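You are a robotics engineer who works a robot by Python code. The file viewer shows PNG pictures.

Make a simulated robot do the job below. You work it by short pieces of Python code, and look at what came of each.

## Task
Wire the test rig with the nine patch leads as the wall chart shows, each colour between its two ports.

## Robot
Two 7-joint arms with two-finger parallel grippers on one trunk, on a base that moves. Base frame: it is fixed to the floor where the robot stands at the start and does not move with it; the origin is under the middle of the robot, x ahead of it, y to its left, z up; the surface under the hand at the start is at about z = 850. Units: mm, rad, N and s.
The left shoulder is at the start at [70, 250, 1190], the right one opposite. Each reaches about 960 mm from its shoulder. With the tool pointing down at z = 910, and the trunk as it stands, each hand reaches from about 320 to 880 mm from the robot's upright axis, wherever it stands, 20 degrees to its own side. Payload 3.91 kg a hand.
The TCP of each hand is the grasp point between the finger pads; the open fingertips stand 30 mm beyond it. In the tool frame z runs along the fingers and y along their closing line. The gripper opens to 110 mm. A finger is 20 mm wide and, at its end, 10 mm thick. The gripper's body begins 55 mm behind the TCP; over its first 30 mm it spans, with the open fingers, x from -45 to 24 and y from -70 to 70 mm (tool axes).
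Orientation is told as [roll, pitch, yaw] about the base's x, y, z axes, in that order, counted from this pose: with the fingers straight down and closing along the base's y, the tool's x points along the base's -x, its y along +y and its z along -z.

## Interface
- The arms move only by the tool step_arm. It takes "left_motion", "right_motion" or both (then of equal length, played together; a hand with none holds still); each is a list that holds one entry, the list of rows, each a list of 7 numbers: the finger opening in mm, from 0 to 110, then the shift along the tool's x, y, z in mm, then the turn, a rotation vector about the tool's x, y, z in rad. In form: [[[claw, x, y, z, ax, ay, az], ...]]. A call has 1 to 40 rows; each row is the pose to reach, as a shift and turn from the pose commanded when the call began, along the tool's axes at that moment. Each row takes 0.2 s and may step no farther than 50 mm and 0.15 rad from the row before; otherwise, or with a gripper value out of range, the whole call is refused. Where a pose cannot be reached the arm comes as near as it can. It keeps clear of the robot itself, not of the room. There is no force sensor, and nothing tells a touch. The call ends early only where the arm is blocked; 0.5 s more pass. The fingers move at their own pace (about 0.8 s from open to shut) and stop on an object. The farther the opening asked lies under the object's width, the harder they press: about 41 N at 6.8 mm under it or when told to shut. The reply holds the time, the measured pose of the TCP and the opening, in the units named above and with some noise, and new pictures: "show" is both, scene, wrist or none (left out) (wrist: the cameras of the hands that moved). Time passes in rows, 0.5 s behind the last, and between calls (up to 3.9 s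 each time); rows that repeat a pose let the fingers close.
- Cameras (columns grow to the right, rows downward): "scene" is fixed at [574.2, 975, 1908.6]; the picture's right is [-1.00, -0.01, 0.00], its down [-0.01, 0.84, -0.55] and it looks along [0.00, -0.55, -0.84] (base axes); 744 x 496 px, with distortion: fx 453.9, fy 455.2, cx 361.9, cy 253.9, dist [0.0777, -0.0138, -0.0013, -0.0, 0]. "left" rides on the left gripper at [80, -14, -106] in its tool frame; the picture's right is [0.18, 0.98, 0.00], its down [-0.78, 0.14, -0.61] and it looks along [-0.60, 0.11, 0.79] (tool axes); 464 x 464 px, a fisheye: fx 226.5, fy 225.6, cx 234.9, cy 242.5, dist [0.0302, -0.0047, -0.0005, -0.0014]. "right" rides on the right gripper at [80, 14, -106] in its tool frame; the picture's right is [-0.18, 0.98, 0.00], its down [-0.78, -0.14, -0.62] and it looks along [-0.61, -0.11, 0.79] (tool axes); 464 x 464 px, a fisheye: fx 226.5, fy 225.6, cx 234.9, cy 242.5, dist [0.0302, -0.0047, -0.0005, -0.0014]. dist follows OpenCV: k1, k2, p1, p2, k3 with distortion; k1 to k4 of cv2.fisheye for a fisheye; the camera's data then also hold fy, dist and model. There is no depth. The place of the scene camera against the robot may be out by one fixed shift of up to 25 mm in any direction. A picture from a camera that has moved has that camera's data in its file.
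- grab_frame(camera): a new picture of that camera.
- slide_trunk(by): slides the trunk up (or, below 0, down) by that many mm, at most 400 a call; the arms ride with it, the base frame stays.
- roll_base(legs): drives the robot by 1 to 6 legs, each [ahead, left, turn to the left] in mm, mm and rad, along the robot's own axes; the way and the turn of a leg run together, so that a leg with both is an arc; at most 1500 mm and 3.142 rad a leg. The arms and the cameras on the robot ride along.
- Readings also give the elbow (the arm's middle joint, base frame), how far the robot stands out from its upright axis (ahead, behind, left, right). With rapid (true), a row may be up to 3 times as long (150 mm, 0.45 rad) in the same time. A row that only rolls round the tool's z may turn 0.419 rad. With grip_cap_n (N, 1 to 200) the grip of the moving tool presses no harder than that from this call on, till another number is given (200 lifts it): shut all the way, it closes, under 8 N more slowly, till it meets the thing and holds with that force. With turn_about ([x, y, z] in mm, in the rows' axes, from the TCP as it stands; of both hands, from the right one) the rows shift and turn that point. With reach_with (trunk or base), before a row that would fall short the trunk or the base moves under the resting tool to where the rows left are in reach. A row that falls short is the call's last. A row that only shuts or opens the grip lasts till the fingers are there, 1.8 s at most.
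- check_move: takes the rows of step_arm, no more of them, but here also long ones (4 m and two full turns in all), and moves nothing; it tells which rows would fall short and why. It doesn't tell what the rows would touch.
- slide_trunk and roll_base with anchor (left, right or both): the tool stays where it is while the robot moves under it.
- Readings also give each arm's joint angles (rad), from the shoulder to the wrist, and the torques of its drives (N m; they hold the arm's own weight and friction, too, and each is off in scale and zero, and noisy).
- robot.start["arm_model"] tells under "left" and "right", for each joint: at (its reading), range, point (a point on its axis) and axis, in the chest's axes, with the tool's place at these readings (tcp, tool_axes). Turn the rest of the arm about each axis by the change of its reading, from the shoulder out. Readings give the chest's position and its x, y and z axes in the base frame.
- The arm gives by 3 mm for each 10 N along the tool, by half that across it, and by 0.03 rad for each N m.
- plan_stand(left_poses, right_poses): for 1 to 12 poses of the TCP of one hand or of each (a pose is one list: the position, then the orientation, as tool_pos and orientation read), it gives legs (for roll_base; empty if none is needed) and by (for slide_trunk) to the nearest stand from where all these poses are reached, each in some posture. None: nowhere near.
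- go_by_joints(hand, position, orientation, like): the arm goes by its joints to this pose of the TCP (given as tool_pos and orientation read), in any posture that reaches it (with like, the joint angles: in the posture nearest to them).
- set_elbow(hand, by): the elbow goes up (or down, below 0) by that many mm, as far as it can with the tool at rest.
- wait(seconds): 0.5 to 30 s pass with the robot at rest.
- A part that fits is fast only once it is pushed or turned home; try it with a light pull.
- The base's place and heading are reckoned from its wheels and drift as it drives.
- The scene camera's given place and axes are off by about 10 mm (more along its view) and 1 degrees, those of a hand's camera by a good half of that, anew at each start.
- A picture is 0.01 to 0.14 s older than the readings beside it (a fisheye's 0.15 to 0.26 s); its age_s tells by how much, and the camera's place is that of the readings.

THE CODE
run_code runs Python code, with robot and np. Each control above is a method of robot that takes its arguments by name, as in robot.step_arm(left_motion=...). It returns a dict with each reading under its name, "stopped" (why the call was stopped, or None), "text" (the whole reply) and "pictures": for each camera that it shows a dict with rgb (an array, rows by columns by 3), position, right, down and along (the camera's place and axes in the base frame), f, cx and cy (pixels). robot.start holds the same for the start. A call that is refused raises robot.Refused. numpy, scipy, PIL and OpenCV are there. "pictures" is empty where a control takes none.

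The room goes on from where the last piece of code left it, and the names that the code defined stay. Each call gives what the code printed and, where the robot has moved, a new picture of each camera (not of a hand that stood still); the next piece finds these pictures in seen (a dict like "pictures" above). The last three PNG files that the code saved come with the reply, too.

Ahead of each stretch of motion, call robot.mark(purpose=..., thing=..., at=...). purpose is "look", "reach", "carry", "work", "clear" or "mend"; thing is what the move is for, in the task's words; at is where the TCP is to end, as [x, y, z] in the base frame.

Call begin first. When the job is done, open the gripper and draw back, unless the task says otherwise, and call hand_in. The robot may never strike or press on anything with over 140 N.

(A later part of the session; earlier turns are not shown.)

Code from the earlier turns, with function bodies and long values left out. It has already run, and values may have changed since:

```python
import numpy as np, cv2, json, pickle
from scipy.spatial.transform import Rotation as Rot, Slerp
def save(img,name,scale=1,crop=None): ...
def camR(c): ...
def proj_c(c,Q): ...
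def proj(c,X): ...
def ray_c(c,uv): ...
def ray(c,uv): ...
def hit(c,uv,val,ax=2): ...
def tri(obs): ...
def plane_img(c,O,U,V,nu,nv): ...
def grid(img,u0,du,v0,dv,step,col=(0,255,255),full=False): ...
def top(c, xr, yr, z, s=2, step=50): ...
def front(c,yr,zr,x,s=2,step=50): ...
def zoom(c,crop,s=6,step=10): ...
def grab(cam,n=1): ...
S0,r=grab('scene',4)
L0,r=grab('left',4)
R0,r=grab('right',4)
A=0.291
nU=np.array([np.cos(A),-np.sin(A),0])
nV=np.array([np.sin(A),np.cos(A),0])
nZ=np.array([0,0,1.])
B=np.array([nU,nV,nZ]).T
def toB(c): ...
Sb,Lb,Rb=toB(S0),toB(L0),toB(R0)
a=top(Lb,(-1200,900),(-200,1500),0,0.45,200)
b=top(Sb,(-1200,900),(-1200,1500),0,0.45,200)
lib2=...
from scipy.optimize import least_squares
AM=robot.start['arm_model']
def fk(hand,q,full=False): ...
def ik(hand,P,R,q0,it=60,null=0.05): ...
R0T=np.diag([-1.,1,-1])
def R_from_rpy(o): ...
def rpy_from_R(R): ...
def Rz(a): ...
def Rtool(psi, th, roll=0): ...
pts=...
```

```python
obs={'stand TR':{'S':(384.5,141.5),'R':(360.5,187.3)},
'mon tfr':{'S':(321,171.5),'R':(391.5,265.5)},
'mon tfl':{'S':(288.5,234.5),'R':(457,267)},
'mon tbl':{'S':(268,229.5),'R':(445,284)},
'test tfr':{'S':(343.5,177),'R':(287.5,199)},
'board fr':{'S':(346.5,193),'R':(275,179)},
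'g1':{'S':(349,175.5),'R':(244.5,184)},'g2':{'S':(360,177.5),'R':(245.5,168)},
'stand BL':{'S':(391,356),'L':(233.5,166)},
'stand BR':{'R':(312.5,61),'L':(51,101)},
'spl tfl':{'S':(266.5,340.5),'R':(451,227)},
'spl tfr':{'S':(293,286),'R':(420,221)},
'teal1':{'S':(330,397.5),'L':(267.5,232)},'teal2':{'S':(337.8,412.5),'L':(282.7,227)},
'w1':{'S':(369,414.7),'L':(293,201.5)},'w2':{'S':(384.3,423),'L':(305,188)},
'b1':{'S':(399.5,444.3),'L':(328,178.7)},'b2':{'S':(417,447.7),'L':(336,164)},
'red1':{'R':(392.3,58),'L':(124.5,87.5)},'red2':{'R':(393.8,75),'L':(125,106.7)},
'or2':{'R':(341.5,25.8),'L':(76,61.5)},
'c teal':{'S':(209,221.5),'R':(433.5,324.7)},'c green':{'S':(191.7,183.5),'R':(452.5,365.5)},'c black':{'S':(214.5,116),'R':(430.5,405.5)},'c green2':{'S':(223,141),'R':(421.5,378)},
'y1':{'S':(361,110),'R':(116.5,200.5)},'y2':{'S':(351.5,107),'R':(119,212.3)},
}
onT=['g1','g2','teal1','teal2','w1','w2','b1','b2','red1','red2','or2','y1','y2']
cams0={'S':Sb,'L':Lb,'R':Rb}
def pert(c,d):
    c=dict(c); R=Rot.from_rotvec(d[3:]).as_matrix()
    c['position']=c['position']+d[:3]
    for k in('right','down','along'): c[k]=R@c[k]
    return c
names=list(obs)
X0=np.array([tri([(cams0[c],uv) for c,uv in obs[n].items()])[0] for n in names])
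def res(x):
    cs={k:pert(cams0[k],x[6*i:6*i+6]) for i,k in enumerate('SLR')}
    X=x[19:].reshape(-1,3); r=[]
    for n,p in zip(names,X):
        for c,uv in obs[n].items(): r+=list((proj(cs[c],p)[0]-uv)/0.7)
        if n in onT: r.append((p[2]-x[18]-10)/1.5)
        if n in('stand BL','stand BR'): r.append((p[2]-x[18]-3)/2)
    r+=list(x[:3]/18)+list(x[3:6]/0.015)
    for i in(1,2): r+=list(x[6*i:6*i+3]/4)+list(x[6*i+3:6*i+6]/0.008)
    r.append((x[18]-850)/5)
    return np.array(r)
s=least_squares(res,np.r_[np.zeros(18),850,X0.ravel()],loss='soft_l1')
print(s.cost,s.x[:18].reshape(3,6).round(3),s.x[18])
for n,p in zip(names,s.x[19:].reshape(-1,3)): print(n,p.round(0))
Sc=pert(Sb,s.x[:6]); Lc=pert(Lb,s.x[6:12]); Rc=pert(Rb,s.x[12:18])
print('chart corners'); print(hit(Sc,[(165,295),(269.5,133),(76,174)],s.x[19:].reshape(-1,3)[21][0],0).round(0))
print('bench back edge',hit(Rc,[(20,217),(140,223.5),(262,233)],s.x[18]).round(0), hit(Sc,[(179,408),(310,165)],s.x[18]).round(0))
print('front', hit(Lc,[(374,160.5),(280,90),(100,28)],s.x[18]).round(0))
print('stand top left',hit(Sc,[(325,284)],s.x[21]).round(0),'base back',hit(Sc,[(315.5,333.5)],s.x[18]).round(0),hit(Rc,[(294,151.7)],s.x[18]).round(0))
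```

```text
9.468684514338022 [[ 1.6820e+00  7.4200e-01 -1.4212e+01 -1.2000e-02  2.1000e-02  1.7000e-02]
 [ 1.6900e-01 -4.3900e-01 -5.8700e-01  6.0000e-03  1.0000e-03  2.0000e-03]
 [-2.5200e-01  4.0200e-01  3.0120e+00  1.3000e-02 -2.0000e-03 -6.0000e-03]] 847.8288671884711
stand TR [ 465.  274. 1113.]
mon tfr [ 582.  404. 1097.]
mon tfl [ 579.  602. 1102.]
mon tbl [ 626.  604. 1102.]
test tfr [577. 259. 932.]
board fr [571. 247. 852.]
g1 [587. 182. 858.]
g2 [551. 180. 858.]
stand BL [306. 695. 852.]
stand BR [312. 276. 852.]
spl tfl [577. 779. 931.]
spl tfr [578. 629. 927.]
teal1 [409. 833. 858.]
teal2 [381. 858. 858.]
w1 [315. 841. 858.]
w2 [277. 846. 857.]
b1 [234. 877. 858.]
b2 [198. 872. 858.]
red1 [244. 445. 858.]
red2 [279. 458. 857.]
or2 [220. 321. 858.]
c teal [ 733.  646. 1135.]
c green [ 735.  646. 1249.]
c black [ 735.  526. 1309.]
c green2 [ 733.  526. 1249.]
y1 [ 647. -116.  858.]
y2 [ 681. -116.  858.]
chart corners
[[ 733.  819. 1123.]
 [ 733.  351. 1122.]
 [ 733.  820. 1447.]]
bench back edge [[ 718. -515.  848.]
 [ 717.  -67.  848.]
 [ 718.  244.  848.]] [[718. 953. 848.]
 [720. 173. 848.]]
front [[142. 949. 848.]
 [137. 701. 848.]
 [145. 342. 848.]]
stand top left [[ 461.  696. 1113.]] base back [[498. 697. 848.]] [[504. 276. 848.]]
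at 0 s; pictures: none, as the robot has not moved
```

```python
GO=24.
def tcp_of(G,R): return np.array(G,float)-GO*R[:,2]
def chest_pose(ub,vb,hd,zc): return np.array([ub,vb,zc])+Rz(hd)@np.array([3,2,0]),Rz(hd)
def test(hand,P,R,st,q0):
    c,Rc_=chest_pose(*st)
    q,ep,er,m=ik(hand,Rc_.T@(P-c),Rc_.T@R,q0,80)
    pts=fk(hand,q,True)[2]
    return q,ep,er,m,(Rc_@pts[3]+c)
qL=np.array(AM['left']['at']); qR=np.array(AM['right']['at'])
poses={'blackA':((597,-145,856),105),'blackB':((560,-155,856),103),'yel':((647,-116,856),-90),'green':((551,180,856),120),'purple':((632,205,856),70),
'testerB':((560,275,880),0),'consoleR':((560,510,880),0),'spl':((560,700,880),0),'ampDC':((560,900,880),0),'mon':((560,500,950),0),
'red':((279,458,856),-75),'orange':((220,321,856),-90),'orange2':((183,321,856),-90),'teal':((409,833,856),45),'white':((315,841,856),85),'blue':((198,872,856),90)}
for st in [(0,0,0,1190),(0,0,0.15,1190),(0,100,0,1250),(-30,200,0,1350),(0,250,-0.2,1380)]:
    print(st)
    for k,(G,psi) in poses.items():
        R=Rtool(psi,35); q,ep,er,m,el=test('left',tcp_of(G,R),R,st,qL)
        print('  ',k,'ERR %.0f %.2f'%(ep,er) if ep>2 or er>.02 else 'ok',q.round(1),'m%.2f j%d'%(m.min(),m.argmin()+1),el.round(0))
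```

```text
(0, 0, 0, 1190)
   blackA ERR 439 0.61 [-1.2  2.6  1.   1.5  1.9 -1.4  3. ] m0.00 j1 [ 388.  454. 1322.]
   blackB ERR 429 0.57 [-1.2  2.6  1.   1.6  1.9 -1.4  3. ] m0.00 j1 [ 388.  453. 1323.]
   yel ERR 297 0.46 [-1.2  2.6  0.9  1.5  2.3 -0.4 -0.8] m0.00 j1 [ 388.  454. 1322.]
   green ERR 157 0.25 [-1.2  2.6  0.8  1.6  1.9 -1.4  3. ] m0.00 j1 [ 388.  456. 1319.]
   purple ERR 164 0.33 [-1.2  2.6  0.8  1.7  1.4 -1.4  2.6] m0.00 j1 [ 388.  455. 1320.]
   testerB ok [-1.1  2.4  0.5  2.2  0.6 -0.8  1.9] m0.07 j1 [ 338.  519. 1316.]
   consoleR ok [ 0.1  1.4 -0.4  1.9  1.  -0.9  0.6] m0.58 j4 [  98.  643. 1122.]
   spl ok [ 0.3  1.5 -0.7  1.5  1.7 -0.6 -0.1] m1.02 j2 [  91.  650. 1177.]
   ampDC ok [ 0.8  1.1 -0.3  0.5  1.5 -1.1 -1. ] m0.42 j4 [ 208.  610. 1085.]
   mon ok [ 0.3  1.5 -0.5  2.   1.1 -1.   0.6] m0.51 j4 [  99.  648. 1159.]
   red ok [ 1.1  2.  -1.7  2.1  2.1 -0.8 -1.6] m0.37 j4 [ -47.  628. 1250.]
   orange ok [ 0.6  1.9 -1.5  2.5  1.8 -0.6 -1.4] m0.04 j4 [  16.  639. 1271.]
   orange2 ERR 3 0.01 [ 0.6  1.9 -1.5  2.5  1.8 -0.5 -1.5] m0.00 j4 [   2.  631. 1295.]
   teal ok [ 0.5  1.8 -1.2  1.5  1.1 -0.5  1.1] m0.78 j2 [  44.  645. 1254.]
   white ok [ 0.6  1.8 -1.3  1.7  1.  -0.9  1.8] m0.73 j2 [  28.  641. 1266.]
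   blue ok [ 0.7  2.  -1.6  1.7  1.  -0.7  1.9] m0.58 j2 [ -23.  624. 1301.]
(0, 0, 0.15, 1190)
   blackA ERR 504 0.65 [-1.2  2.6  1.   1.6  1.9 -1.4  3. ] m0.00 j1 [ 316.  506. 1323.]
   blackB ERR 492 0.62 [-1.2  2.6  1.1  1.6  1.8 -1.4  3. ] m0.00 j1 [ 316.  506. 1324.]
   yel ERR 376 0.58 [-1.2  2.6  1.   1.5  2.3 -0.4 -0.8] m0.00 j1 [ 316.  506. 1323.]
   green ERR 231 0.36 [-1.2  2.6  0.9  1.6  1.9 -1.5  3. ] m0.00 j1 [ 316.  508. 1320.]
   purple ERR 245 0.48 [-1.2  2.6  0.9  1.7  1.3 -1.4  2.6] m0.00 j1 [ 316.  507. 1321.]
   testerB ERR 6 0.01 [-1.2  2.6  0.6  2.1  0.7 -0.8  1.8] m0.00 j1 [ 314.  512. 1316.]
   consoleR ok [-1.   2.2  0.3  1.8  0.9 -0.3  1.2] m0.20 j1 [ 193.  601. 1319.]
   spl ok [-1.1  2.   0.4  1.4  2.2 -0.4 -0.3] m0.09 j1 [ 135.  638. 1260.]
   ampDC ERR 207 0.30 [-1.2  2.1  0.6  0.6  2.9 -0.8 -1.2] m0.00 j1 [ 168.  628. 1259.]
   mon ok [-0.8  2.2  0.3  1.9  1.2 -0.4  0.9] m0.37 j1 [ 156.  607. 1342.]
   red ok [ 0.8  1.7 -1.4  2.1  2.1 -0.8 -1.5] m0.41 j4 [ -59.  646. 1229.]
   orange ok [ 0.5  1.7 -1.2  2.4  1.7 -0.8 -1.2] m0.09 j4 [ -30.  653. 1207.]
   orange2 ok [ 0.6  1.7 -1.3  2.5  1.7 -0.7 -1.3] m0.03 j4 [ -50.  647. 1236.]
   teal ok [ 0.3  1.5 -0.7  1.5  1.1 -0.7  0.9] m1.01 j4 [  -7.  656. 1175.]
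   white ok [ 0.4  1.6 -0.9  1.6  0.9 -1.1  1.7] m0.89 j4 [ -19.  655. 1201.]
   blue ok [ 0.6  1.8 -1.3  1.7  0.9 -0.8  1.8] m0.74 j2 [ -67.  639. 1265.]
(0, 100, 0, 1250)
   blackA ERR 551 0.66 [-1.2  2.6  1.   1.5  1.9 -1.3  3. ] m0.00 j1 [ 388.  554. 1382.]
   blackB ERR 544 0.62 [-1.2  2.6  1.   1.6  1.9 -1.3  3. ] m0.00 j1 [ 388.  554. 1382.]
   yel ERR 425 0.64 [-1.2  2.6  0.9  1.5  2.1 -0.3 -0.5] m0.00 j1 [ 388.  554. 1381.]
   green ERR 262 0.38 [-1.2  2.6  0.8  1.6  1.9 -1.3  3. ] m0.00 j1 [ 388.  556. 1379.]
   purple ERR 283 0.56 [-1.2  2.6  0.9  1.7  1.4 -1.4  2.8] m0.00 j1 [ 388.  555. 1380.]
   testerB ERR 92 0.17 [-1.2  2.6  0.6  2.1  0.5 -0.9  2.2] m0.00 j1 [ 388.  558. 1376.]
   consoleR ok [ 0.2  1.1 -0.5  2.   0.7 -1.1  0.7] m0.50 j4 [ 124.  706. 1077.]
   spl ok [ 0.2  1.4 -0.6  1.7  1.2 -0.6  0.3] m0.83 j4 [  97.  746. 1196.]
   ampDC ok [ 0.3  1.3 -0.4  1.   1.7 -0.8 -0.6] m0.99 j4 [ 118.  731. 1139.]
   mon ok [-0.9  2.1  0.3  2.1  0.7 -0.6  1.6] m0.30 j1 [ 242.  689. 1377.]
   red ok [ 0.5  1.7 -1.4  2.3  1.9 -0.4 -1.3] m0.24 j4 [  49.  748. 1294.]
   orange ok [ 0.3  1.5 -1.3  2.5  1.1 -0.6 -0.6] m0.01 j4 [  92.  747. 1202.]
   orange2 ERR 20 0.04 [ 0.3  1.5 -1.4  2.5  0.9 -0.5 -0.5] m0.00 j4 [  83.  749. 1217.]
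   teal ok [ 0.5  1.7 -1.2  1.8  0.6 -0.6  1.6] m0.74 j4 [  57.  748. 1290.]
   white ok [ 0.5  1.7 -1.3  1.9  0.7 -1.   2.2] m0.64 j4 [  48.  747. 1297.]
   blue ok [ 0.8  1.9 -1.7  1.9  0.6 -0.8  2.3] m0.59 j4 [ -16.  732. 1334.]
(-30, 200, 0, 1350)
   blackA ERR 702 0.70 [-1.2  2.6  0.9  1.4  1.8 -1.2  3. ] m0.00 j1 [ 358.  654. 1481.]
   blackB ERR 697 0.66 [-1.2  2.6  1.   1.5  1.8 -1.3  3. ] m0.00 j1 [ 358.  654. 1482.]
   yel ERR 594 0.91 [-1.2  2.6  0.7  1.5  2.3  0.1 -0.5] m0.00 j1 [ 358.  657. 1478.]
   green ERR 417 0.51 [-1.2  2.6  0.7  1.5  1.9 -1.2  3. ] m0.00 j1 [ 358.  656. 1478.]
   purple ERR 444 0.82 [-1.2  2.6  0.8  1.6  1.4 -1.3  3. ] m0.00 j1 [ 358.  655. 1480.]
   testerB ERR 289 0.51 [-1.2  2.6  0.7  2.   0.5 -1.   2.4] m0.00 j1 [ 358.  657. 1477.]
   consoleR ERR 140 0.22 [-1.2  2.6  0.3  1.9  0.1 -0.7  2.4] m0.00 j1 [ 356.  663. 1473.]
   spl ok [ 0.1  1.  -0.4  1.6  0.8 -0.8  0.4] m0.87 j4 [  87.  786. 1139.]
   ampDC ok [ 0.2  1.1 -0.4  1.1  1.4 -0.7 -0.3] m1.11 j4 [ 100.  804. 1174.]
   mon ERR 54 0.08 [-1.2  2.5  0.4  2.   0.3 -0.7  2.2] m0.00 j1 [ 348.  677. 1469.]
   red ok [ 0.2  1.3 -1.2  2.2  1.1 -0.5 -0.6] m0.36 j4 [  73.  832. 1236.]
   orange ok [ 0.2  1.  -1.2  2.3  0.8 -0.8 -0.5] m0.26 j4 [  90.  777. 1126.]
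   orange2 ok [ 0.2  1.  -1.3  2.3  0.6 -0.8 -0.4] m0.21 j4 [  82.  785. 1135.]
   teal ok [ 0.2  1.4 -1.   1.8  0.4 -0.8  1.8] m0.74 j4 [  64.  843. 1279.]
   white ok [ 0.1  1.4 -0.9  1.9  0.5 -1.2  2.3] m0.66 j4 [  60.  844. 1280.]
   blue ok [ 0.3  1.6 -1.5  2.   0.4 -1.   2.6] m0.36 j7 [  42.  850. 1352.]
(0, 250, -0.2, 1380)
   blackA ERR 668 0.71 [-1.2  2.6  0.8  1.4  1.9 -1.1  3. ] m0.00 j1 [ 471.  619. 1509.]
   blackB ERR 667 0.67 [-1.2  2.6  0.8  1.4  1.9 -1.2  3. ] m0.00 j1 [ 471.  619. 1510.]
   yel ERR 559 0.84 [-1.2  2.6  0.7  1.5  2.5  0.1 -0.6] m0.00 j1 [ 471.  621. 1507.]
   green ERR 375 0.51 [-1.2  2.6  0.6  1.5  2.  -1.   3. ] m0.00 j1 [ 471.  622. 1506.]
   purple ERR 404 0.68 [-1.2  2.6  0.8  1.6  1.4 -1.2  3. ] m0.00 j1 [ 471.  620. 1509.]
   testerB ERR 284 0.52 [-1.2  2.6  0.6  2.1  0.4 -1.2  2.6] m0.00 j1 [ 471.  622. 1506.]
   consoleR ok [ 0.1  1.  -0.7  2.   0.2 -1.   1.1] m0.54 j4 [ 209.  789. 1142.]
   spl ok [ 0.2  1.4 -1.   1.8  0.3 -0.5  1.4] m0.70 j4 [ 218.  862. 1307.]
   ampDC ok [-0.3  1.5 -0.6  1.4  2.  -0.1 -0.3] m0.86 j5 [ 202.  871. 1340.]
   mon ok [ 0.1  1.  -0.7  2.1  0.3 -1.2  1.1] m0.39 j4 [ 230.  803. 1171.]
   red ok [ 0.1  1.3 -1.4  2.2  0.1 -0.3  0.4] m0.31 j4 [ 214.  855. 1274.]
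   orange ok [ 0.1  1.  -1.3  2.3  0.3 -0.7 -0. ] m0.25 j4 [ 210.  795. 1150.]
   orange2 ok [ 0.1  1.  -1.4  2.3  0.1 -0.7  0.1] m0.23 j4 [ 202.  795. 1147.]
   teal ok [ 0.2  1.6 -1.4  1.9  0.  -0.8  2.4] m0.58 j7 [ 205.  871. 1360.]
   white ok [ 0.1  1.5 -1.3  2.   0.4 -1.1  2.8] m0.19 j7 [ 205.  871. 1354.]
   blue ERR 0 0.14 [ 0.3  1.6 -1.8  2.   0.2 -1.   3. ] m0.00 j7 [ 193.  874. 1380.]
at 0 s; pictures: none, as the robot has not moved
```

```python
seedsL=[qL,np.array([1.5,0.5,-1.2,1.5,1.2,-1.2,1.0]),np.array([0.8,0.5,-0.8,1.5,0.3,-1.0,0.0]),np.array([1.9,0.33,-1.5,1.7,1.2,-1.7,1.7]),np.array([1.2,0.3,-1.0,1.2,0.5,-1.0,-1.0])]
def best(hand,P,R,st,seeds):
    out=[test(hand,P,R,st,s) for s in seeds]
    out.sort(key=lambda o:(o[1]>2 or o[2]>.02)*(10+o[1]/100)-o[3].min())
    return out[0]
for st in [(0,-100,0,1190),(0,0,0,1190),(0,100,0,1250)]:
    print(st)
    for k,(G,psi) in list(poses.items())[:9]:
        R=Rtool(psi,35); q,ep,er,m,el=best('left',tcp_of(G,R),R,st,seedsL)
        print('  ',k,'ERR %.0f %.2f'%(ep,er) if ep>2 or er>.02 else 'ok',q.round(1),'m%.2f j%d'%(m.min(),m.argmin()+1),el.round(0))
def Rstand(cam,tilt):
    z=np.array([-0.5,0,-0.866]); z/=np.linalg.norm(z); x=np.array([0,cam,0.]); y=np.cross(z,x)
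    R=np.array([x,y,z]).T
    n=np.array([-0.866,0,0.5])
    return Rot.from_rotvec(n*np.radians(tilt)).as_matrix()@R
seedsR=[qR,qR*np.array([1,1,1,1,1,1,0]),qR*np.array([1,1,1,1,1,1,-1]),np.array([1.5,0.2,-1.2,1,-0.5,1.5,0])]
for st in [(0,0,0.291,1190),(0,100,0.15,1250),(0,100,0,1300),(0,200,0,1300),(0,200,0,1400),(0,200,0.2,1400)]:
  for cam in(1,-1):
    for tilt in(0,25,-25):
        R=Rstand(cam,tilt); P=np.array([463,485,1113])+np.array([-.5,0,-.866])*15
        q,ep,er,m,el=best('right',P,R,st,seedsR)
        print(st,cam,tilt,R[:,2].round(2),'ERR %.0f %.2f'%(ep,er) if ep>2 or er>.02 else 'ok',q.round(1),'m%.2f j%d'%(m.min(),m.argmin()+1),el.round(0))
```

```text
(0, -100, 0, 1190)
   blackA ok [ 1.4 -0.2 -1.9  0.9  1.5 -1.9  2.9] m0.06 j7 [ 452.   44. 1139.]
   blackB ERR 0 0.04 [ 1.5 -0.2 -2.   1.   1.7 -1.8  3. ] m0.00 j7 [ 455.   46. 1161.]
   yel ok [ 1.1  0.4 -1.3  1.4  1.6 -1.1 -0.7] m0.81 j2 [ 411.  292. 1038.]
   green ERR 0 0.11 [ 1.5  0.6 -2.   1.6  1.5 -1.8  3. ] m0.00 j7 [ 415.  351. 1177.]
   purple ok [ 1.4  0.7 -1.7  1.7  0.9 -1.7  2.3] m0.29 j6 [ 387.  385. 1125.]
   testerB ok [ 0.3  1.1 -0.5  2.1  0.7 -1.3  0.7] m0.39 j4 [ 145.  498. 1008.]
   consoleR ok [-0.2  1.4 -0.   1.7  1.3 -0.8  0.2] m0.79 j4 [  77.  546. 1132.]
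   spl ok [ 0.3  1.4 -0.4  1.1  1.8 -0.8 -0.5] m1.08 j4 [ 109.  543. 1124.]
   ampDC ERR 80 0.04 [ 1.1  1.2 -1.5  0.3  2.4 -1.  -1.2] m0.30 j4 [ 204.  523. 1133.]
(0, 0, 0, 1190)
   blackA ERR 89 0.12 [ 1.3 -0.4 -1.6  0.4  1.2 -2.   2.8] m0.00 j2 [ 416.   75. 1094.]
   blackB ERR 70 0.10 [ 1.3 -0.4 -1.7  0.6  1.3 -2.   2.9] m0.00 j2 [ 417.   75. 1097.]
   yel ok [ 1.2  0.2 -1.3  1.3  1.5 -1.1 -0.7] m0.60 j2 [ 434.  310. 1037.]
   green ERR 0 0.06 [ 1.5  0.4 -2.   1.5  1.6 -1.8 -3. ] m0.00 j7 [ 450.  374. 1175.]
   purple ok [ 1.4  0.5 -1.8  1.6  1.  -1.7  2.4] m0.26 j6 [ 433.  408. 1137.]
   testerB ok [ 0.5  0.9 -0.7  2.2  0.6 -1.4  0.9] m0.33 j4 [210. 556. 975.]
   consoleR ok [-0.   1.3 -0.1  1.9  1.  -1.   0.5] m0.58 j4 [  88.  632. 1074.]
   spl ok [ 0.   1.5 -0.3  1.5  1.6 -0.7 -0.1] m1.04 j2 [  88.  649. 1169.]
   ampDC ok [ 0.9  1.2 -0.8  0.5  1.8 -1.1 -1. ] m0.42 j4 [ 202.  618. 1107.]
(0, 100, 0, 1250)
   blackA ERR 237 0.30 [ 1.2 -0.4 -1.6  0.3  1.1 -1.9  2.9] m0.04 j2 [ 414.  188. 1127.]
   blackB ERR 220 0.29 [ 1.2 -0.4 -1.5  0.4  1.  -2.   2.9] m0.00 j2 [ 401.  175. 1110.]
   yel ok [ 1.1 -0.1 -1.4  0.9  1.4 -1.  -0.7] m0.33 j2 [ 426.  301. 1075.]
   green ERR 0 0.02 [ 1.4  0.1 -1.9  1.3  1.6 -1.8 -3. ] m0.00 j7 [ 463.  378. 1181.]
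   purple ok [ 1.3  0.2 -1.7  1.4  0.9 -1.8  2.5] m0.24 j6 [ 448.  415. 1137.]
   testerB ok [ 0.4  0.6 -0.7  2.1  0.2 -1.5  0.9] m0.43 j4 [219. 550. 938.]
   consoleR ok [ 0.1  1.  -0.4  2.   0.7 -1.1  0.6] m0.50 j4 [ 114.  691. 1045.]
   spl ok [-0.1  1.3 -0.2  1.7  1.2 -0.7  0.2] m0.83 j4 [  83.  738. 1155.]
   ampDC ok [ 0.3  1.3 -0.4  1.   1.7 -0.8 -0.6] m0.99 j4 [ 118.  731. 1139.]
(0, 0, 0.291, 1190) 1 0 [-0.5   0.   -0.87] ERR 225 0.33 [ 1.7 -0.4 -1.6  0.1 -1.   1.9 -0.4] m0.00 j2 [ 430.   50. 1237.]
(0, 0, 0.291, 1190) 1 25 [-0.45 -0.42 -0.78] ERR 169 0.33 [ 1.7 -0.4 -1.7  0.4 -1.   2.  -0.2] m0.00 j2 [ 430.   50. 1241.]
(0, 0, 0.291, 1190) 1 -25 [-0.45  0.42 -0.78] ERR 5 0.01 [ 1.6 -0.4 -1.5  0.6 -1.   1.3 -0.2] m0.00 j2 [ 432.   51. 1221.]
(0, 0, 0.291, 1190) -1 0 [-0.5   0.   -0.87] ERR 138 0.20 [ 1.7 -0.4 -1.7  0.3 -0.8  1.8  2.9] m0.00 j2 [ 430.   50. 1242.]
(0, 0, 0.291, 1190) -1 25 [-0.45 -0.42 -0.78] ERR 238 0.92 [ 1.7 -0.4 -1.5  0.1 -1.1  2.  -3. ] m0.00 j2 [ 431.   50. 1235.]
(0, 0, 0.291, 1190) -1 -25 [-0.45  0.42 -0.78] ERR 12 0.02 [ 1.8 -0.4 -1.8  0.6 -0.6  1.3  2.9] m0.00 j2 [ 428.   49. 1256.]
(0, 100, 0.15, 1250) 1 0 [-0.5   0.   -0.87] ERR 111 0.16 [ 1.6 -0.4 -1.6  0.5 -1.   1.7 -0.3] m0.00 j2 [ 436.   90. 1264.]
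(0, 100, 0.15, 1250) 1 25 [-0.45 -0.42 -0.78] ERR 499 0.97 [ 1.  -0.4 -2.   0.  -1.8  2.  -2. ] m0.00 j2 [ 381.   80. 1057.]
(0, 100, 0.15, 1250) 1 -25 [-0.45  0.42 -0.78] ok [ 1.5 -0.3 -1.5  1.  -1.   1.2 -0.1] m0.14 j2 [ 464.   43. 1243.]
(0, 100, 0.15, 1250) -1 0 [-0.5   0.   -0.87] ERR 111 0.16 [ 1.6 -0.4 -1.7  0.5 -0.9  1.7  2.8] m0.00 j2 [ 435.   89. 1275.]
(0, 100, 0.15, 1250) -1 25 [-0.45 -0.42 -0.78] ERR 278 1.09 [ 1.6 -0.4 -1.6  0.1 -1.3  2.  -3. ] m0.00 j2 [ 436.   90. 1249.]
(0, 100, 0.15, 1250) -1 -25 [-0.45  0.42 -0.78] ok [ 1.8 -0.3 -2.   1.  -0.4  1.   2.8] m0.09 j2 [ 446.   57. 1335.]
(0, 100, 0, 1300) 1 0 [-0.5   0.   -0.87] ERR 177 0.24 [ 1.5 -0.4 -1.6  0.6 -1.1  1.7 -0.3] m0.00 j2 [ 429.   25. 1277.]
(0, 100, 0, 1300) 1 25 [-0.45 -0.42 -0.78] ERR 283 0.43 [ 1.5 -0.4 -1.7  0.4 -1.2  2.  -0.4] m0.00 j2 [ 429.   24. 1277.]
(0, 100, 0, 1300) 1 -25 [-0.45  0.42 -0.78] ERR 65 0.09 [ 1.4 -0.4 -1.5  0.8 -1.1  1.3 -0.3] m0.00 j2 [ 427.   25. 1257.]
(0, 100, 0, 1300) -1 0 [-0.5   0.   -0.87] ERR 237 0.83 [ 1.4 -0.4 -1.4  0.4 -1.4  1.8 -3. ] m0.00 j2 [ 427.   24. 1254.]
(0, 100, 0, 1300) -1 25 [-0.45 -0.42 -0.78] ERR 295 0.45 [ 1.5 -0.4 -1.8  0.4 -1.2  2.   2.7] m0.00 j2 [ 429.   24. 1278.]
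(0, 100, 0, 1300) -1 -25 [-0.45  0.42 -0.78] ERR 69 0.09 [ 1.6 -0.4 -1.7  0.8 -0.8  1.2  2.8] m0.00 j2 [ 430.   24. 1292.]
(0, 200, 0, 1300) 1 0 [-0.5   0.   -0.87] ERR 25 0.04 [ 1.5 -0.4 -1.7  0.8 -1.   1.7 -0.3] m0.00 j2 [ 430.  125. 1291.]
(0, 200, 0, 1300) 1 25 [-0.45 -0.42 -0.78] ERR 173 0.29 [ 1.5 -0.4 -1.8  0.5 -1.1  2.  -0.4] m0.00 j2 [ 430.  124. 1288.]
(0, 200, 0, 1300) 1 -25 [-0.45  0.42 -0.78] ok [ 1.5 -0.2 -1.6  1.2 -1.1  1.2 -0.2] m0.21 j2 [ 456.   44. 1257.]
(0, 200, 0, 1300) -1 0 [-0.5   0.   -0.87] ERR 33 0.42 [ 1.4 -0.4 -1.3  0.8 -1.4  1.8 -3. ] m0.00 j2 [ 423.  124. 1229.]
(0, 200, 0, 1300) -1 25 [-0.45 -0.42 -0.78] ERR 174 0.29 [ 1.6 -0.4 -1.8  0.5 -1.1  2.   2.7] m0.00 j2 [ 430.  124. 1292.]
(0, 200, 0, 1300) -1 -25 [-0.45  0.42 -0.78] ok [ 1.8 -0.3 -2.   1.2 -0.5  1.   2.7] m0.14 j2 [ 444.   70. 1375.]
(0, 200, 0, 1400) 1 0 [-0.5   0.   -0.87] ERR 41 0.06 [ 1.3 -0.4 -1.7  0.8 -1.2  1.6 -0.4] m0.00 j2 [ 420.  125. 1316.]
(0, 200, 0, 1400) 1 25 [-0.45 -0.42 -0.78] ERR 156 0.23 [ 1.3 -0.4 -1.7  0.6 -1.4  2.  -0.4] m0.00 j2 [ 418.  125. 1308.]
(0, 200, 0, 1400) 1 -25 [-0.45  0.42 -0.78] ok [ 1.3 -0.2 -1.6  1.1 -1.3  1.2 -0.3] m0.20 j2 [ 439.   50. 1283.]
(0, 200, 0, 1400) -1 0 [-0.5   0.   -0.87] ERR 43 0.54 [ 1.2 -0.4 -1.4  0.7 -1.5  1.7 -3. ] m0.00 j2 [ 410.  125. 1283.]
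(0, 200, 0, 1400) -1 25 [-0.45 -0.42 -0.78] ERR 157 0.23 [ 1.3 -0.4 -1.7  0.6 -1.4  2.   2.7] m0.00 j2 [ 418.  125. 1310.]
(0, 200, 0, 1400) -1 -25 [-0.45  0.42 -0.78] ok [ 1.5 -0.3 -1.9  1.1 -0.8  1.   2.7] m0.15 j2 [ 451.   67. 1373.]
(0, 200, 0.2, 1400) 1 0 [-0.5   0.   -0.87] ok [ 1.4 -0.2 -1.7  1.  -1.2  1.5 -0.2] m0.24 j2 [ 478.  127. 1326.]
(0, 200, 0.2, 1400) 1 25 [-0.45 -0.42 -0.78] ERR 32 0.05 [ 1.4 -0.4 -1.8  0.6 -1.2  1.9 -0.4] m0.00 j2 [ 429.  210. 1329.]
(0, 200, 0.2, 1400) 1 -25 [-0.45  0.42 -0.78] ok [ 1.3  0.1 -1.6  1.3 -1.3  1.1 -0.1] m0.47 j2 [ 494.   39. 1283.]
(0, 200, 0.2, 1400) -1 0 [-0.5   0.   -0.87] ok [ 1.6 -0.2 -2.   1.  -0.8  1.3  2.8] m0.18 j7 [ 477.  145. 1393.]
(0, 200, 0.2, 1400) -1 25 [-0.45 -0.42 -0.78] ERR 28 0.55 [ 1.3 -0.4 -1.6  0.6 -1.5  2.  -3. ] m0.00 j2 [ 423.  209. 1303.]
(0, 200, 0.2, 1400) -1 -25 [-0.45  0.42 -0.78] ok [ 1.7 -0.1 -2.2  1.3 -0.5  0.7  2.7] m0.34 j2 [ 498.   88. 1437.]
at 0 s; pictures: none, as the robot has not moved
```

```python
seedsR=[qR,np.array([1.0,0.5,-1.0,1.5,-0.8,1.2,-1.0]),np.array([0.3,1.3,-0.5,1.8,-1.0,1.0,0.0]),np.array([1.2,0.3,-1.3,1.4,-1.5,1.1,0.7]),np.array([1.4,0.1,-1.5,1.4,-1,1.5,-2.2])]
for st,keys in [((0,250,0,1250),list(poses)[:10]),((0,330,0.1,1250),list(poses)[:10]),((-30,450,0.4,1300),list(poses)[2:]),((-60,600,0.1,1350),list(poses)[2:])]:
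    print(st)
    for k in keys:
        G,psi=poses[k]
        R=Rtool(psi,35); q,ep,er,m,el=best('right',tcp_of(G,R),R,st,seedsR)
        print('  ',k,'ERR %.0f %.2f'%(ep,er) if ep>2 or er>.02 else 'ok',q.round(1),'m%.2f j%d'%(m.min(),m.argmin()+1),el.round(0))
for st in [(0,0,0.291,1190),(0,0,0.291,1300),(0,300,0,1300)]:
  for cam in(1,-1):
    for tilt in(0,-20):
        R=Rstand(cam,tilt); P=np.array([463,485,1113])+np.array([-.5,0,-.866])*15
        q,ep,er,m,el=best('left',P,R,st,[qL,qL+[0,0,0,0,0,0,1.5],qL-[0,0,0,0,0,0,1.5],np.array([1.5,1.,-1.5,1.5,1.2,-1.5,0])])
        print(st,cam,tilt,R[:,2].round(2),'ERR %.0f %.2f'%(ep,er) if ep>2 or er>.02 else 'ok',q.round(1),'m%.2f j%d'%(m.min(),m.argmin()+1),el.round(0))
```

```text
(0, 250, 0, 1250)
   blackA ok [ 1.1  1.  -1.5  1.2 -1.1  1.3  1.4] m0.68 j6 [ 283. -324. 1151.]
   blackB ok [ 1.1  1.1 -1.4  1.4 -1.1  1.3  1.4] m0.73 j6 [ 246. -347. 1156.]
   yel ok [ 1.4  0.6 -2.   1.4 -2.   1.6 -0.7] m0.44 j6 [ 403. -216. 1198.]
   green ok [ 1.2  0.6 -1.6  1.5 -1.3  1.1  1.8] m0.87 j6 [ 388. -206. 1123.]
   purple ok [ 0.7  0.4 -0.8  1.6 -2.1  1.3  2.6] m0.37 j7 [ 309. -142.  963.]
   testerB ok [ 1.5  0.2 -2.   1.8 -2.4  1.3 -1.2] m0.44 j5 [ 462.  -64. 1204.]
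   consoleR ok [ 1.4 -0.4 -1.9  1.2 -2.3  1.3 -1.4] m0.04 j2 [ 429.  158. 1170.]
   spl ERR 227 1.05 [ 0.5 -0.4 -0.9  0.9 -2.9  1.1  3. ] m0.00 j2 [260. 171. 942.]
   ampDC ERR 565 0.51 [ 1.  -0.4 -1.5  0.  -1.5  0.5 -2.9] m0.00 j2 [ 379.  175. 1066.]
   mon ok [ 1.5 -0.3 -1.9  1.3 -2.2  1.4 -1.3] m0.08 j2 [ 442.  144. 1228.]
(0, 330, 0.1, 1250)
   blackA ok [ 1.   1.2 -1.4  1.1 -1.   1.4  1.2] m0.61 j6 [ 283. -254. 1164.]
   blackB ok [ 0.9  1.3 -1.3  1.2 -1.   1.3  1.2] m0.66 j6 [ 245. -275. 1173.]
   yel ok [ 1.4  0.9 -1.9  1.5 -2.1  1.5 -0.8] m0.47 j6 [ 378. -189. 1194.]
   green ok [ 1.1  0.9 -1.5  1.6 -1.2  1.2  1.7] m0.85 j6 [ 366. -183. 1135.]
   purple ok [ 0.6  0.7 -0.8  1.7 -1.9  1.1  2.6] m0.40 j7 [ 305. -146. 1003.]
   testerB ok [ 1.4  0.6 -1.9  2.  -2.6  1.4 -1.3] m0.31 j5 [ 454.  -73. 1182.]
   consoleR ok [ 1.5 -0.1 -2.   1.6 -2.3  1.3 -1.2] m0.33 j2 [ 482.  173. 1202.]
   spl ERR 104 0.13 [ 1.3 -0.4 -1.8  0.8 -2.3  1.3 -1.5] m0.00 j2 [ 417.  296. 1137.]
   ampDC ERR 420 0.49 [ 1.2 -0.4 -1.8  0.5 -2.3  1.4 -1.5] m0.00 j2 [ 411.  295. 1121.]
   mon ok [ 1.6 -0.  -1.9  1.7 -2.2  1.4 -1.2] m0.37 j2 [ 488.  159. 1262.]
(-30, 450, 0.4, 1300)
   yel ok [ 0.9  1.4 -1.6  1.3 -2.1  1.3 -0.9] m0.71 j5 [ 356.  -80. 1243.]
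   green ok [ 0.7  1.4 -1.3  1.6 -1.   1.1  1.3] m0.92 j6 [ 343.  -86. 1230.]
   purple ok [ 0.6  1.4 -1.2  1.6 -1.2  0.5  2.2] m0.85 j7 [ 336.  -91. 1232.]
   testerB ok [ 0.8  1.3 -1.5  2.2 -2.8  1.2 -1.5] m0.04 j5 [ 371.  -59. 1202.]
   consoleR ok [ 1.3  0.6 -2.   1.9 -2.6  1.4 -1.1] m0.30 j5 [ 517.  185. 1214.]
   spl ok [ 1.4  0.1 -2.   1.5 -2.3  1.3 -1.1] m0.51 j2 [ 502.  376. 1224.]
   ampDC ERR 66 0.08 [ 1.2 -0.4 -1.9  0.5 -2.3  1.2 -1.5] m0.00 j2 [ 374.  538. 1171.]
   mon ok [ 1.5  0.7 -2.   2.1 -2.5  1.5 -1.1] m0.41 j5 [ 521.  164. 1257.]
   red ok [ 1.3  0.1 -2.2  2.  -1.7  1.6  0.6] m0.37 j6 [ 500.  363. 1198.]
   orange ok [ 1.2  0.4 -2.2  2.3 -1.9  1.7  0.9] m0.19 j4 [ 500.  229. 1145.]
   orange2 ok [ 1.1  0.4 -2.3  2.3 -1.9  1.7  1. ] m0.17 j4 [ 491.  262. 1126.]
   teal ok [ 1.3 -0.1 -2.   1.5 -2.5  1.1 -1.6] m0.33 j2 [ 462.  436. 1177.]
   white ok [ 1.2 -0.  -1.9  1.6 -2.4  0.8 -2.2] m0.39 j2 [ 468.  413. 1161.]
   blue ok [ 1.1 -0.2 -1.9  1.6 -2.5  0.9 -2.2] m0.21 j2 [ 419.  471. 1135.]
(-60, 600, 0.1, 1350)
   yel ERR 5 0.00 [ 1.1  0.7 -1.7  0.2 -1.9  1.  -1.6] m0.16 j4 [ 344.  161. 1191.]
   green ok [ 1.   0.9 -1.5  0.8 -1.1  1.4  0.9] m0.59 j6 [ 286.   82. 1207.]
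   purple ok [ 0.8  0.9 -1.   1.  -1.2  1.   1.7] m0.97 j4 [ 248.   70. 1172.]
   testerB ok [ 0.6  1.1 -1.2  1.8  0.5 -0.9  1.1] m0.70 j4 [ 196.   28. 1190.]
   consoleR ok [ 0.8  0.6 -1.3  1.8  0.3 -1.3  1.3] m0.73 j6 [ 296.  172. 1112.]
   spl ok [ 1.3  0.1 -2.   1.4 -2.5  1.2 -1.3] m0.38 j5 [ 417.  376. 1233.]
   ampDC ERR 24 0.03 [ 1.1 -0.4 -1.9  0.7 -2.4  1.1 -1.5] m0.00 j2 [ 341.  564. 1196.]
   mon ok [ 1.   0.7 -1.4  1.9  0.4 -1.3  1.4] m0.62 j4 [ 323.  150. 1168.]
   red ok [ 1.2  0.3 -2.3  2.  -2.1  1.7  0.3] m0.31 j3 [ 405.  295. 1213.]
   orange ok [ 1.1  0.7 -2.2  2.2 -2.3  1.7  0.3] m0.26 j6 [ 319.  125. 1193.]
   orange2 ok [ 1.   0.7 -2.2  2.3 -2.4  1.8  0.4] m0.24 j6 [ 316.  131. 1179.]
   teal ok [ 1.1  0.  -2.   1.5 -2.7  1.  -1.8] m0.18 j5 [ 389.  410. 1171.]
   white ok [ 1.2  0.  -2.   1.7 -2.5  0.6 -2.5] m0.41 j5 [ 398.  396. 1188.]
   blue ok [ 1.  -0.1 -2.   1.7 -2.6  0.8 -2.4] m0.26 j5 [ 365.  437. 1139.]
(0, 0, 0.291, 1190) 1 0 [-0.5   0.   -0.87] ok [ 2.   0.7 -2.   1.4  2.1 -1.9 -1.2] m0.06 j6 [ 196.  587. 1301.]
(0, 0, 0.291, 1190) 1 -20 [-0.47  0.34 -0.81] ok [ 2.1  0.6 -2.1  1.6  1.9 -1.9 -1.2] m0.07 j6 [ 213.  563. 1335.]
(0, 0, 0.291, 1190) -1 0 [-0.5   0.   -0.87] ok [ 2.   0.7 -2.   1.4  2.1 -1.9  1.9] m0.07 j6 [ 196.  586. 1305.]
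(0, 0, 0.291, 1190) -1 -20 [-0.47  0.34 -0.81] ok [ 2.1  0.6 -2.2  1.6  1.9 -1.9  1.9] m0.07 j6 [ 213.  561. 1338.]
(0, 0, 0.291, 1300) 1 0 [-0.5   0.   -0.87] ok [ 1.7  0.8 -1.9  1.5  1.9 -1.8 -1.2] m0.17 j6 [ 206.  597. 1344.]
(0, 0, 0.291, 1300) 1 -20 [-0.47  0.34 -0.81] ok [ 1.8  0.7 -2.1  1.6  1.7 -1.9 -1.1] m0.16 j6 [ 230.  575. 1373.]
(0, 0, 0.291, 1300) -1 0 [-0.5   0.   -0.87] ok [ 1.7  0.8 -1.9  1.5  1.9 -1.8  1.9] m0.18 j6 [ 207.  596. 1347.]
(0, 0, 0.291, 1300) -1 -20 [-0.47  0.34 -0.81] ok [ 1.8  0.7 -2.1  1.6  1.7 -1.8  2. ] m0.16 j6 [ 230.  575. 1374.]
(0, 300, 0, 1300) 1 0 [-0.5   0.   -0.87] ok [ 1.6  0.7 -1.7  1.9  2.  -1.7 -0.5] m0.34 j6 [ 375.  808. 1315.]
(0, 300, 0, 1300) 1 -20 [-0.47  0.34 -0.81] ok [ 1.8  0.6 -2.   1.9  2.  -1.8 -0.4] m0.24 j6 [ 412.  746. 1370.]
(0, 300, 0, 1300) -1 0 [-0.5   0.   -0.87] ok [ 1.8  0.7 -1.9  1.9  2.1 -1.6  2.6] m0.37 j7 [ 377.  800. 1354.]
(0, 300, 0, 1300) -1 -20 [-0.47  0.34 -0.81] ok [ 1.9  0.5 -2.1  1.9  2.1 -1.7  2.6] m0.33 j6 [ 411.  732. 1404.]
at 0 s; pictures: none, as the robot has not moved
```

```python
lib3=r'''
ST={}; LOG=[]; PICS=[]
def upd(r):
    for h in('left','right'):
        if h+'_tool_pos' in r:
            ST[h]=dict(P=np.array(r[h+'_tool_pos'])@B,R=B.T@R_from_rpy(r[h+'_orientation']),w=r[h+'_gripper_width'],q=np.array(r[h+'_joint angles']),tq=np.array(r[h+'_joint torques']),el=np.array(r[h+'_elbow'])@B)
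    if 'chest position' in r:
        ST['chest']=np.array(r['chest position'])@B; ST['cax']=B.T@np.array(r['chest axes']).T
    if 'robot x, y, heading' in r: ST['base']=np.array(r['robot x, y, heading'])
    if 'clock' in r: ST['t']=r['clock']
    LOG.append({k:v for k,v in r.items() if k!='pictures'})
    if r.get('stopped'): print('STOPPED:',r['stopped'])
    return r
def ang(R):
    z=R[:,2]; y=R[:,1]; psi=np.degrees(np.arctan2(-y[0],y[1])); roll=np.degrees(np.arcsin(y[2]))
    M=(Rz(np.radians(psi))@Rot.from_rotvec([np.radians(roll),0,0]).as_matrix()).T@z
    return np.round([psi,np.degrees(np.arctan2(M[0],-M[2])),roll],2)
def show(h='left'):
    s=ST[h]; print(h,'t',ST.get('t'),'P',s['P'].round(1),'G',(s['P']+GO*s['R'][:,2]).round(1),'psi,th,roll',ang(s['R']),'w',s['w'],'q',s['q'].round(2),'el',s['el'].round(0),'chest z',ST['chest'][2].round(0))
OPEN={'left':110.,'right':110.}
def dense(P0,R0,w0,wps,vmax,wmax,blend):
    # wps: (P,R,w[,vmax]); returns samples evenly spaced in "row units"
    Ps=[P0];Rs=[R0];Ws=[w0];S=[0]
    for wp in wps:
        P,R,w=wp[:3]; v=wp[3] if len(wp)>3 else vmax
        P=np.array(P,float); w=Ws[-1] if w is None else w; R=Rs[-1] if R is None else R
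        d=max(np.linalg.norm(P-Ps[-1])/v,np.linalg.norm(Rot.from_matrix(Rs[-1].T@R).as_rotvec())/wmax,abs(w-Ws[-1])/25,1e-3)
        Ps.append(P);Rs.append(R);Ws.append(w);S.append(S[-1]+d)
    return np.array(Ps),Rot.from_matrix(np.array(Rs)),np.array(Ws,float),np.array(S)
def plan(P0,R0,w0,wps,vmax=44,wmax=0.13,blend=2.0,n=None):
    Ps,Rs,Ws,S=dense(P0,R0,w0,wps,vmax,wmax,blend)
    T=S[-1]; sl=Slerp(S,Rs); blend=min(blend,max(T,0.01))
    N=int(np.ceil(T+blend-1e-6)) if n is None else n
    out=[]
    ks=np.linspace(-1,0,15)*blend
    for i in range(1,N+1):
        t=np.clip(i/N*(T+blend)+ks,0,T)
        P=np.stack([np.interp(t,S,Ps[:,k]) for k in range(3)],1).mean(0)
        out.append((P,sl(t).mean().as_matrix(),float(np.interp(t,S,Ws).mean())))
    return out
def rows_of(P0,R0,seq):
    return [[round(float(np.clip(w,0,110)),2)]+[round(float(a),3) for a in R0.T@(P-P0)]+[round(float(a),5) for a in Rot.from_matrix(R0.T@R).as_rotvec()] for P,R,w in seq]
def mark(purpose,thing,P): robot.mark(purpose=purpose,thing=thing,at=[round(float(a),1) for a in B@np.array(P,float)])
def chk(h,wps,**k):
    s=ST[h]; seq=plan(s['P'],s['R'],OPEN[h],wps,**k)
    r=robot.check_move(**{h+'_motion':[rows_of(s['P'],s['R'],seq[:40])]}); print(len(seq),'rows;',r['text']); return seq
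def sim(h,wps,**k):
    s=ST[h]; seq=plan(s['P'],s['R'],OPEN[h],wps,**k); q=s['q'].copy(); mm=9; worst=0
    for P,R,w in seq:
        q,ep,er,m=ik(h,ST['cax'].T@(P-ST['chest']),ST['cax'].T@R,q,10,0.05); mm=min(mm,m.min()); worst=max(worst,ep)
    print('sim rows',len(seq),'q end',q.round(2),'min margin %.2f'%mm,'err %.1f'%worst); return q
def go(h,wps,cap=None,hold=0,**k):
    s=ST[h]; P0,R0=s['P'].copy(),s['R'].copy()
    seq=plan(P0,R0,OPEN[h],wps,**k); seq+= [seq[-1]]*hold
    while seq:
        part,seq=seq[:40],seq[40:]
        kw={h+'_motion':[rows_of(P0,R0,part)]}
        if cap is not None: kw['grip_cap_n']=cap
        r=upd(robot.step_arm(**kw)); OPEN[h]=part[-1][2]; P0,R0=part[-1][:2]
        if r.get('stopped'): break
    return r
def grip(h,w,cap=None,n=1):
    kw={h+'_motion':[[[w,0,0,0,0,0,0]]*n]}
    if cap is not None: kw['grip_cap_n']=cap
    r=upd(robot.step_arm(**kw)); OPEN[h]=w; return r
def base_to(u,v,hd):
    x,y,h=ST['base']; T=B@np.array([u,v,0.]); th=hd-A-h
    d=(Rz(h).T@(T-np.array([x,y,0])))[:2]
    V=np.eye(2) if abs(th)<1e-6 else np.array([[np.sin(th),-(1-np.cos(th))],[1-np.cos(th),np.sin(th)]])/th
    a=np.linalg.solve(V,d); return [float(a[0]),float(a[1]),float(th)]
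'''
open('lib3.py','w').write(lib3); exec(lib3)
upd(robot.start); show('left'); show('right')
Pst=np.array([463,485,1113])+np.array([-.5,0,-.866])*10
for st in [(0,130,0.15,1350),(0,170,0.15,1350),(-20,200,0.2,1370)]:
    print(st)
    for tilt in(-15,-25):
        R=Rstand(1,tilt)
        for dz in(0,60):
            q,ep,er,m,el=best('right',Pst+[0,0,dz],R,st,[qR,np.array([1.3,0.1,-1.6,1.3,-1.3,1.1,-0.1])])
            print('  stand',tilt,dz,'ERR %.0f %.2f'%(ep,er) if ep>2 or er>.02 else 'ok',q.round(1),'m%.2f j%d'%(m.min(),m.argmin()+1),el.round(0))
    for k in list(poses)[5:]:
        G,psi=poses[k]
        R=Rtool(psi,35); q,ep,er,m,el=best('left',tcp_of(G,R),R,st,seedsL[:3])
        print('  ',k,'ERR %.0f %.2f'%(ep,er) if ep>2 or er>.02 else 'ok',q.round(1),'m%.2f j%d'%(m.min(),m.argmin()+1),el.round(0))
```

```text
left t 0.0 P [ 251.2  666.3 1172.7] G [ 251.2  666.3 1148.7] psi,th,roll [16.67  0.06  0.  ] w 110.1 q [ 0.18  1.82  0.07  1.81  1.87 -1.75  0.26] el [-114.  629. 1292.] chest z 1188.0
right t 0.0 P [ 479.2  145.3 1199.4] G [ 479.1  145.2 1175.4] psi,th,roll [16.79 -0.11 -0.23] w 110.0 q [ 1.96  0.33 -1.5   1.72 -1.18  1.7  -1.71] el [ 512. -222. 1334.] chest z 1188.0
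(0, 130, 0.15, 1350)
  stand -15 0 ok [ 1.4 -0.3 -1.6  0.9 -1.2  1.4 -0.2] m0.12 j2 [ 456.   78. 1289.]
  stand -15 60 ok [ 1.5 -0.3 -1.6  1.  -1.1  1.4 -0.2] m0.13 j2 [ 462.   76. 1331.]
  stand -25 0 ok [ 1.4 -0.2 -1.6  1.1 -1.2  1.2 -0.2] m0.22 j2 [ 469.   42. 1273.]
  stand -25 60 ok [ 1.5 -0.2 -1.5  1.1 -1.1  1.2 -0.1] m0.22 j2 [ 477.   40. 1316.]
   testerB ok [ 0.8  0.5 -1.4  1.8  0.3 -1.2  1.2] m0.73 j4 [ 256.  596. 1093.]
   consoleR ok [ 0.3  0.7 -0.6  1.8  0.5 -1.   0.5] m0.74 j4 [  99.  660. 1066.]
   spl ok [ 0.3  1.  -0.6  1.5  0.9 -0.8  0.1] m1.02 j4 [  75.  719. 1131.]
   ampDC ok [ 0.7  1.  -0.8  0.9  1.7 -0.7 -0.7] m0.82 j4 [ 129.  736. 1181.]
   mon ok [ 0.4  0.8 -0.7  1.9  0.5 -1.2  0.6] m0.60 j4 [ 116.  682. 1093.]
   red ok [ 0.1  1.3 -1.   2.1  1.5 -0.6 -1. ] m0.45 j4 [   2.  769. 1232.]
   orange ok [ 0.2  1.1 -1.1  2.2  1.  -0.8 -0.8] m0.28 j4 [  21.  733. 1149.]
   orange2 ok [ 0.1  1.1 -1.1  2.3  0.9 -0.8 -0.8] m0.23 j4 [   3.  740. 1162.]
   teal ok [-0.1  1.  -0.2  1.6  0.5 -0.9  1. ] m0.90 j4 [ -30.  726. 1146.]
   white ok [ 0.1  1.3 -0.8  1.7  0.5 -1.2  2. ] m0.80 j4 [   2.  771. 1239.]
   blue ok [-0.5  0.5  0.5  1.8  0.1 -1.3  1.2] m0.67 j6 [-132.  582. 1041.]
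(0, 170, 0.15, 1350)
  stand -15 0 ok [ 1.4 -0.2 -1.6  1.1 -1.2  1.3 -0.2] m0.24 j2 [ 476.   74. 1288.]
  stand -15 60 ok [ 1.5 -0.2 -1.6  1.1 -1.1  1.4 -0.1] m0.25 j2 [ 481.   72. 1332.]
  stand -25 0 ok [ 1.4 -0.1 -1.6  1.2 -1.2  1.2 -0.1] m0.33 j2 [ 484.   40. 1272.]
  stand -25 60 ok [ 1.5 -0.1 -1.6  1.3 -1.1  1.2 -0.1] m0.34 j2 [ 491.   38. 1316.]
   testerB ok [ 0.8  0.4 -1.4  1.7  0.3 -1.3  1.2] m0.71 j6 [ 273.  606. 1086.]
   consoleR ok [ 0.3  0.7 -0.7  1.8  0.4 -1.1  0.6] m0.71 j4 [ 109.  682. 1052.]
   spl ok [ 0.3  0.9 -0.6  1.6  0.8 -0.8  0.2] m0.94 j4 [  76.  751. 1119.]
   ampDC ok [ 0.7  1.1 -1.   1.   1.6 -0.6 -0.5] m1.00 j4 [ 114.  788. 1198.]
   mon ok [ 0.4  0.7 -0.7  1.9  0.5 -1.2  0.7] m0.58 j4 [ 132.  705. 1080.]
   red ok [ 0.1  1.2 -1.   2.1  1.3 -0.6 -0.8] m0.40 j4 [   8.  800. 1205.]
   orange ok [ 0.2  1.  -1.1  2.2  0.9 -0.9 -0.7] m0.27 j4 [  32.  751. 1116.]
   orange2 ok [ 0.1  1.  -1.2  2.3  0.8 -0.8 -0.6] m0.22 j4 [  11.  758. 1126.]
   teal ok [-0.2  1.  -0.2  1.7  0.4 -1.   1.1] m0.81 j4 [ -34.  757. 1133.]
   white ok [ 0.1  1.3 -0.7  1.8  0.5 -1.3  2.1] m0.72 j4 [  -0.  806. 1224.]
   blue ok [-0.5  0.5  0.5  1.9  0.  -1.4  1.2] m0.62 j6 [-140.  597. 1031.]
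(-20, 200, 0.2, 1370)
  stand -15 0 ok [ 1.4 -0.  -1.6  1.2 -1.2  1.3 -0.2] m0.38 j2 [ 477.   74. 1295.]
  stand -15 60 ok [ 1.5 -0.  -1.6  1.2 -1.1  1.3 -0.1] m0.39 j2 [ 483.   72. 1338.]
  stand -25 0 ok [ 1.3  0.1 -1.6  1.3 -1.2  1.1 -0.1] m0.47 j2 [ 481.   41. 1279.]
  stand -25 60 ok [ 1.4  0.1 -1.6  1.3 -1.1  1.2 -0.1] m0.47 j2 [ 489.   38. 1322.]
   testerB ok [ 0.8  0.3 -1.4  1.6  0.2 -1.2  1.2] m0.66 j2 [ 253.  594. 1093.]
   consoleR ok [ 0.4  0.5 -0.7  1.7  0.3 -1.1  0.6] m0.83 j4 [ 105.  674. 1051.]
   spl ok [ 0.4  0.8 -0.6  1.5  0.7 -0.9  0.2] m1.02 j4 [  74.  749. 1106.]
   ampDC ok [ 0.7  0.9 -1.   1.   1.5 -0.6 -0.4] m0.95 j4 [ 109.  802. 1196.]
   mon ok [ 0.5  0.6 -0.8  1.8  0.4 -1.2  0.6] m0.69 j4 [ 127.  696. 1076.]
   red ok [ 0.2  1.  -1.   2.   1.2 -0.8 -0.8] m0.47 j4 [ -18.  800. 1162.]
   orange ok [ 0.2  0.8 -1.2  2.1  0.9 -1.  -0.7] m0.37 j4 [  14.  746. 1092.]
   orange2 ok [ 0.2  0.9 -1.2  2.2  0.8 -0.9 -0.7] m0.32 j4 [  -8.  754. 1100.]
   teal ok [-0.   0.8 -0.3  1.7  0.3 -1.   1. ] m0.86 j4 [ -42.  752. 1101.]
   white ok [ 0.4  1.2 -1.1  1.7  0.4 -1.3  2.1] m0.68 j6 [   5.  829. 1219.]
   blue ok [ 0.   1.4 -0.9  1.9  0.4 -1.2  2.3] m0.64 j4 [ -62.  843. 1278.]
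at 0 s; pictures: none, as the robot has not moved
```

```python
mark('reach','instruction stand in front of the test rig',Pst)
r=upd(robot.slide_trunk(by=160)); print(r['text'])
L1=toB(grab('left')[0]); R1=toB(grab('right')[0])
leg=base_to(-10,160,0.15); print(leg)
r=upd(robot.roll_base(legs=[leg])); print(r['text'])
show('left');show('right')
```

```text
clock: 2.5
left_tool_pos: [432.9, 565.9, 1332.3]
left_orientation: [-0.002, 0.0, 0.0]
left_gripper_width: 110.1
left_joint angles: [0.183, 1.82, 0.065, 1.813, 1.874, -1.749, 0.255]
left_joint torques: [8.25, 21.9, 9.84, -2.01, 0.08, -0.04, 0.19]
left_elbow: [71.0, 635.9, 1452.1]
right_tool_pos: [502.1, 1.6, 1357.3]
right_orientation: [-0.004, 0.002, 0.002]
right_gripper_width: 110.0
right_joint angles: [1.953, 0.33, -1.504, 1.721, -1.182, 1.7, -1.712]
right_joint torques: [22.45, 3.11, 9.88, 0.44, 0.12, -0.06, 0.24]
right_elbow: [428.0, -360.7, 1496.7]
trunk travel left (down, up): [-785.0, 155.0]
robot x, y, heading: [2.3, 1.5, -0.006]
stands out: [547.0, 290.0, 713.0, 421.0]
chest position: [4.1, 2.0, 1350.6]
chest axes: [[1.0, 0.0, -0.0033], [0.0, 1.0, -0.0019], [0.0033, 0.0019, 1.0]]
[22.595387289050507, 156.84251488883976, -0.13499999999999998]
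clock: 4.6
left_tool_pos: [536.8, 659.8, 1331.9]
left_orientation: [0.0, 0.002, -0.133]
left_gripper_width: 110.1
left_joint angles: [0.185, 1.822, 0.066, 1.815, 1.876, -1.751, 0.257]
left_joint torques: [7.64, 21.65, 9.9, -1.89, 0.05, 0.07, 0.25]
left_elbow: [189.8, 776.9, 1451.8]
right_tool_pos: [529.3, 90.5, 1359.1]
right_orientation: [-0.001, 0.002, -0.13]
right_gripper_width: 110.0
right_joint angles: [1.955, 0.332, -1.503, 1.723, -1.182, 1.7, -1.712]
right_joint torques: [22.49, 3.14, 9.79, -0.04, 0.03, -0.19, 0.16]
right_elbow: [408.5, -259.0, 1495.1]
trunk travel left (down, up): [-785.0, 155.0]
robot x, y, heading: [34.2, 152.9, -0.134]
stands out: [546.0, 290.0, 714.0, 421.0]
chest position: [37.5, 157.3, 1349.8]
chest axes: [[0.9911, -0.133, -0.0032], [0.1329, 0.9911, -0.0024], [0.0035, 0.0019, 1.0]]
left t 4.6 P [ 324.9  786.1 1331.9] G [ 324.9  786.1 1307.9] psi,th,roll [ 9.05 -0.11  0.  ] w 110.1 q [ 0.18  1.82  0.07  1.82  1.88 -1.75  0.26] el [ -41.  799. 1452.] chest z 1350.0
right t 4.6 P [ 481.1  238.6 1359.1] G [ 481.   238.5 1335.1] psi,th,roll [ 9.22 -0.11 -0.06] w 110.0 q [ 1.96  0.33 -1.5   1.72 -1.18  1.7  -1.71] el [ 466. -131. 1495.] chest z 1350.0
at 5 s; pictures: scene, right, left
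```

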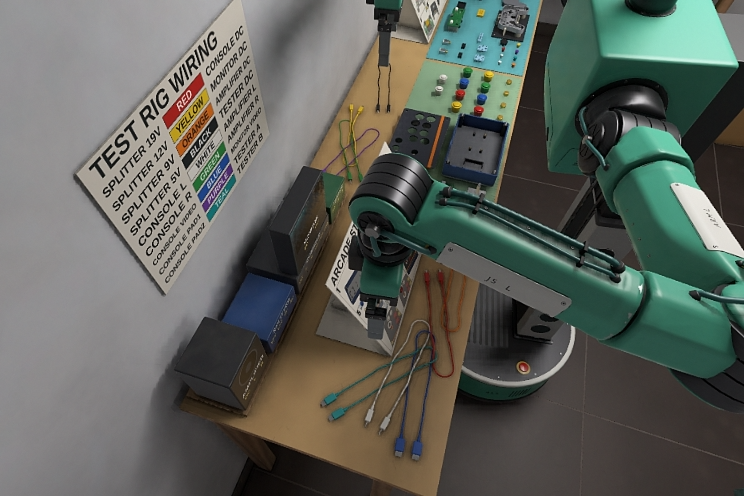

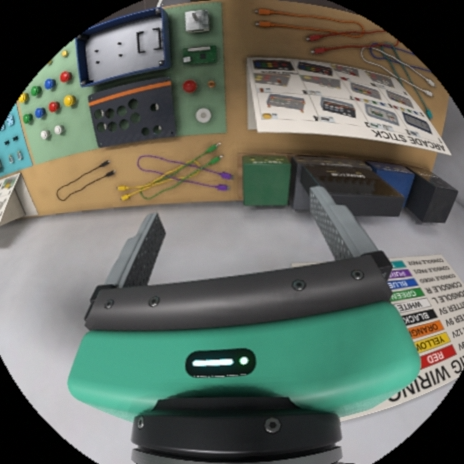

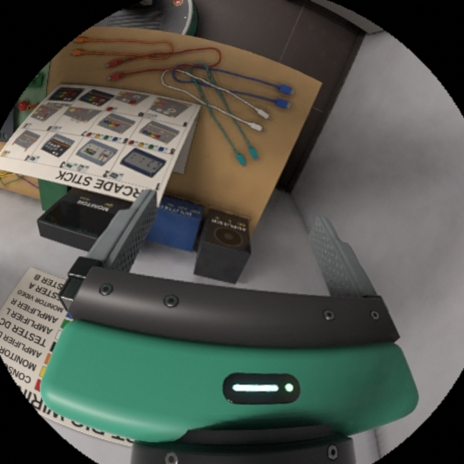

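```python
L2,_=grab('left',5); R2,_=grab('right',5); print(L2['pos_sd'],R2['pos_sd'],L2['position'],seen['left']['position'])
L2=toB(L2);R2=toB(R2)
save(zoom(R2,(230,30,464,230),6,10),'a.png')
save(zoom(L2,(0,60,260,290),5,10),'b.png')
save(zoom(R1,(230,30,464,230),6,10),'c.png')
```

```text
[0. 0. 0.] [0. 0. 0.] [ 455.7  655.2 1438.2] [ 455.7  655.2 1438.2]
at 5 s; pictures: a.png, b.png, c.png
```

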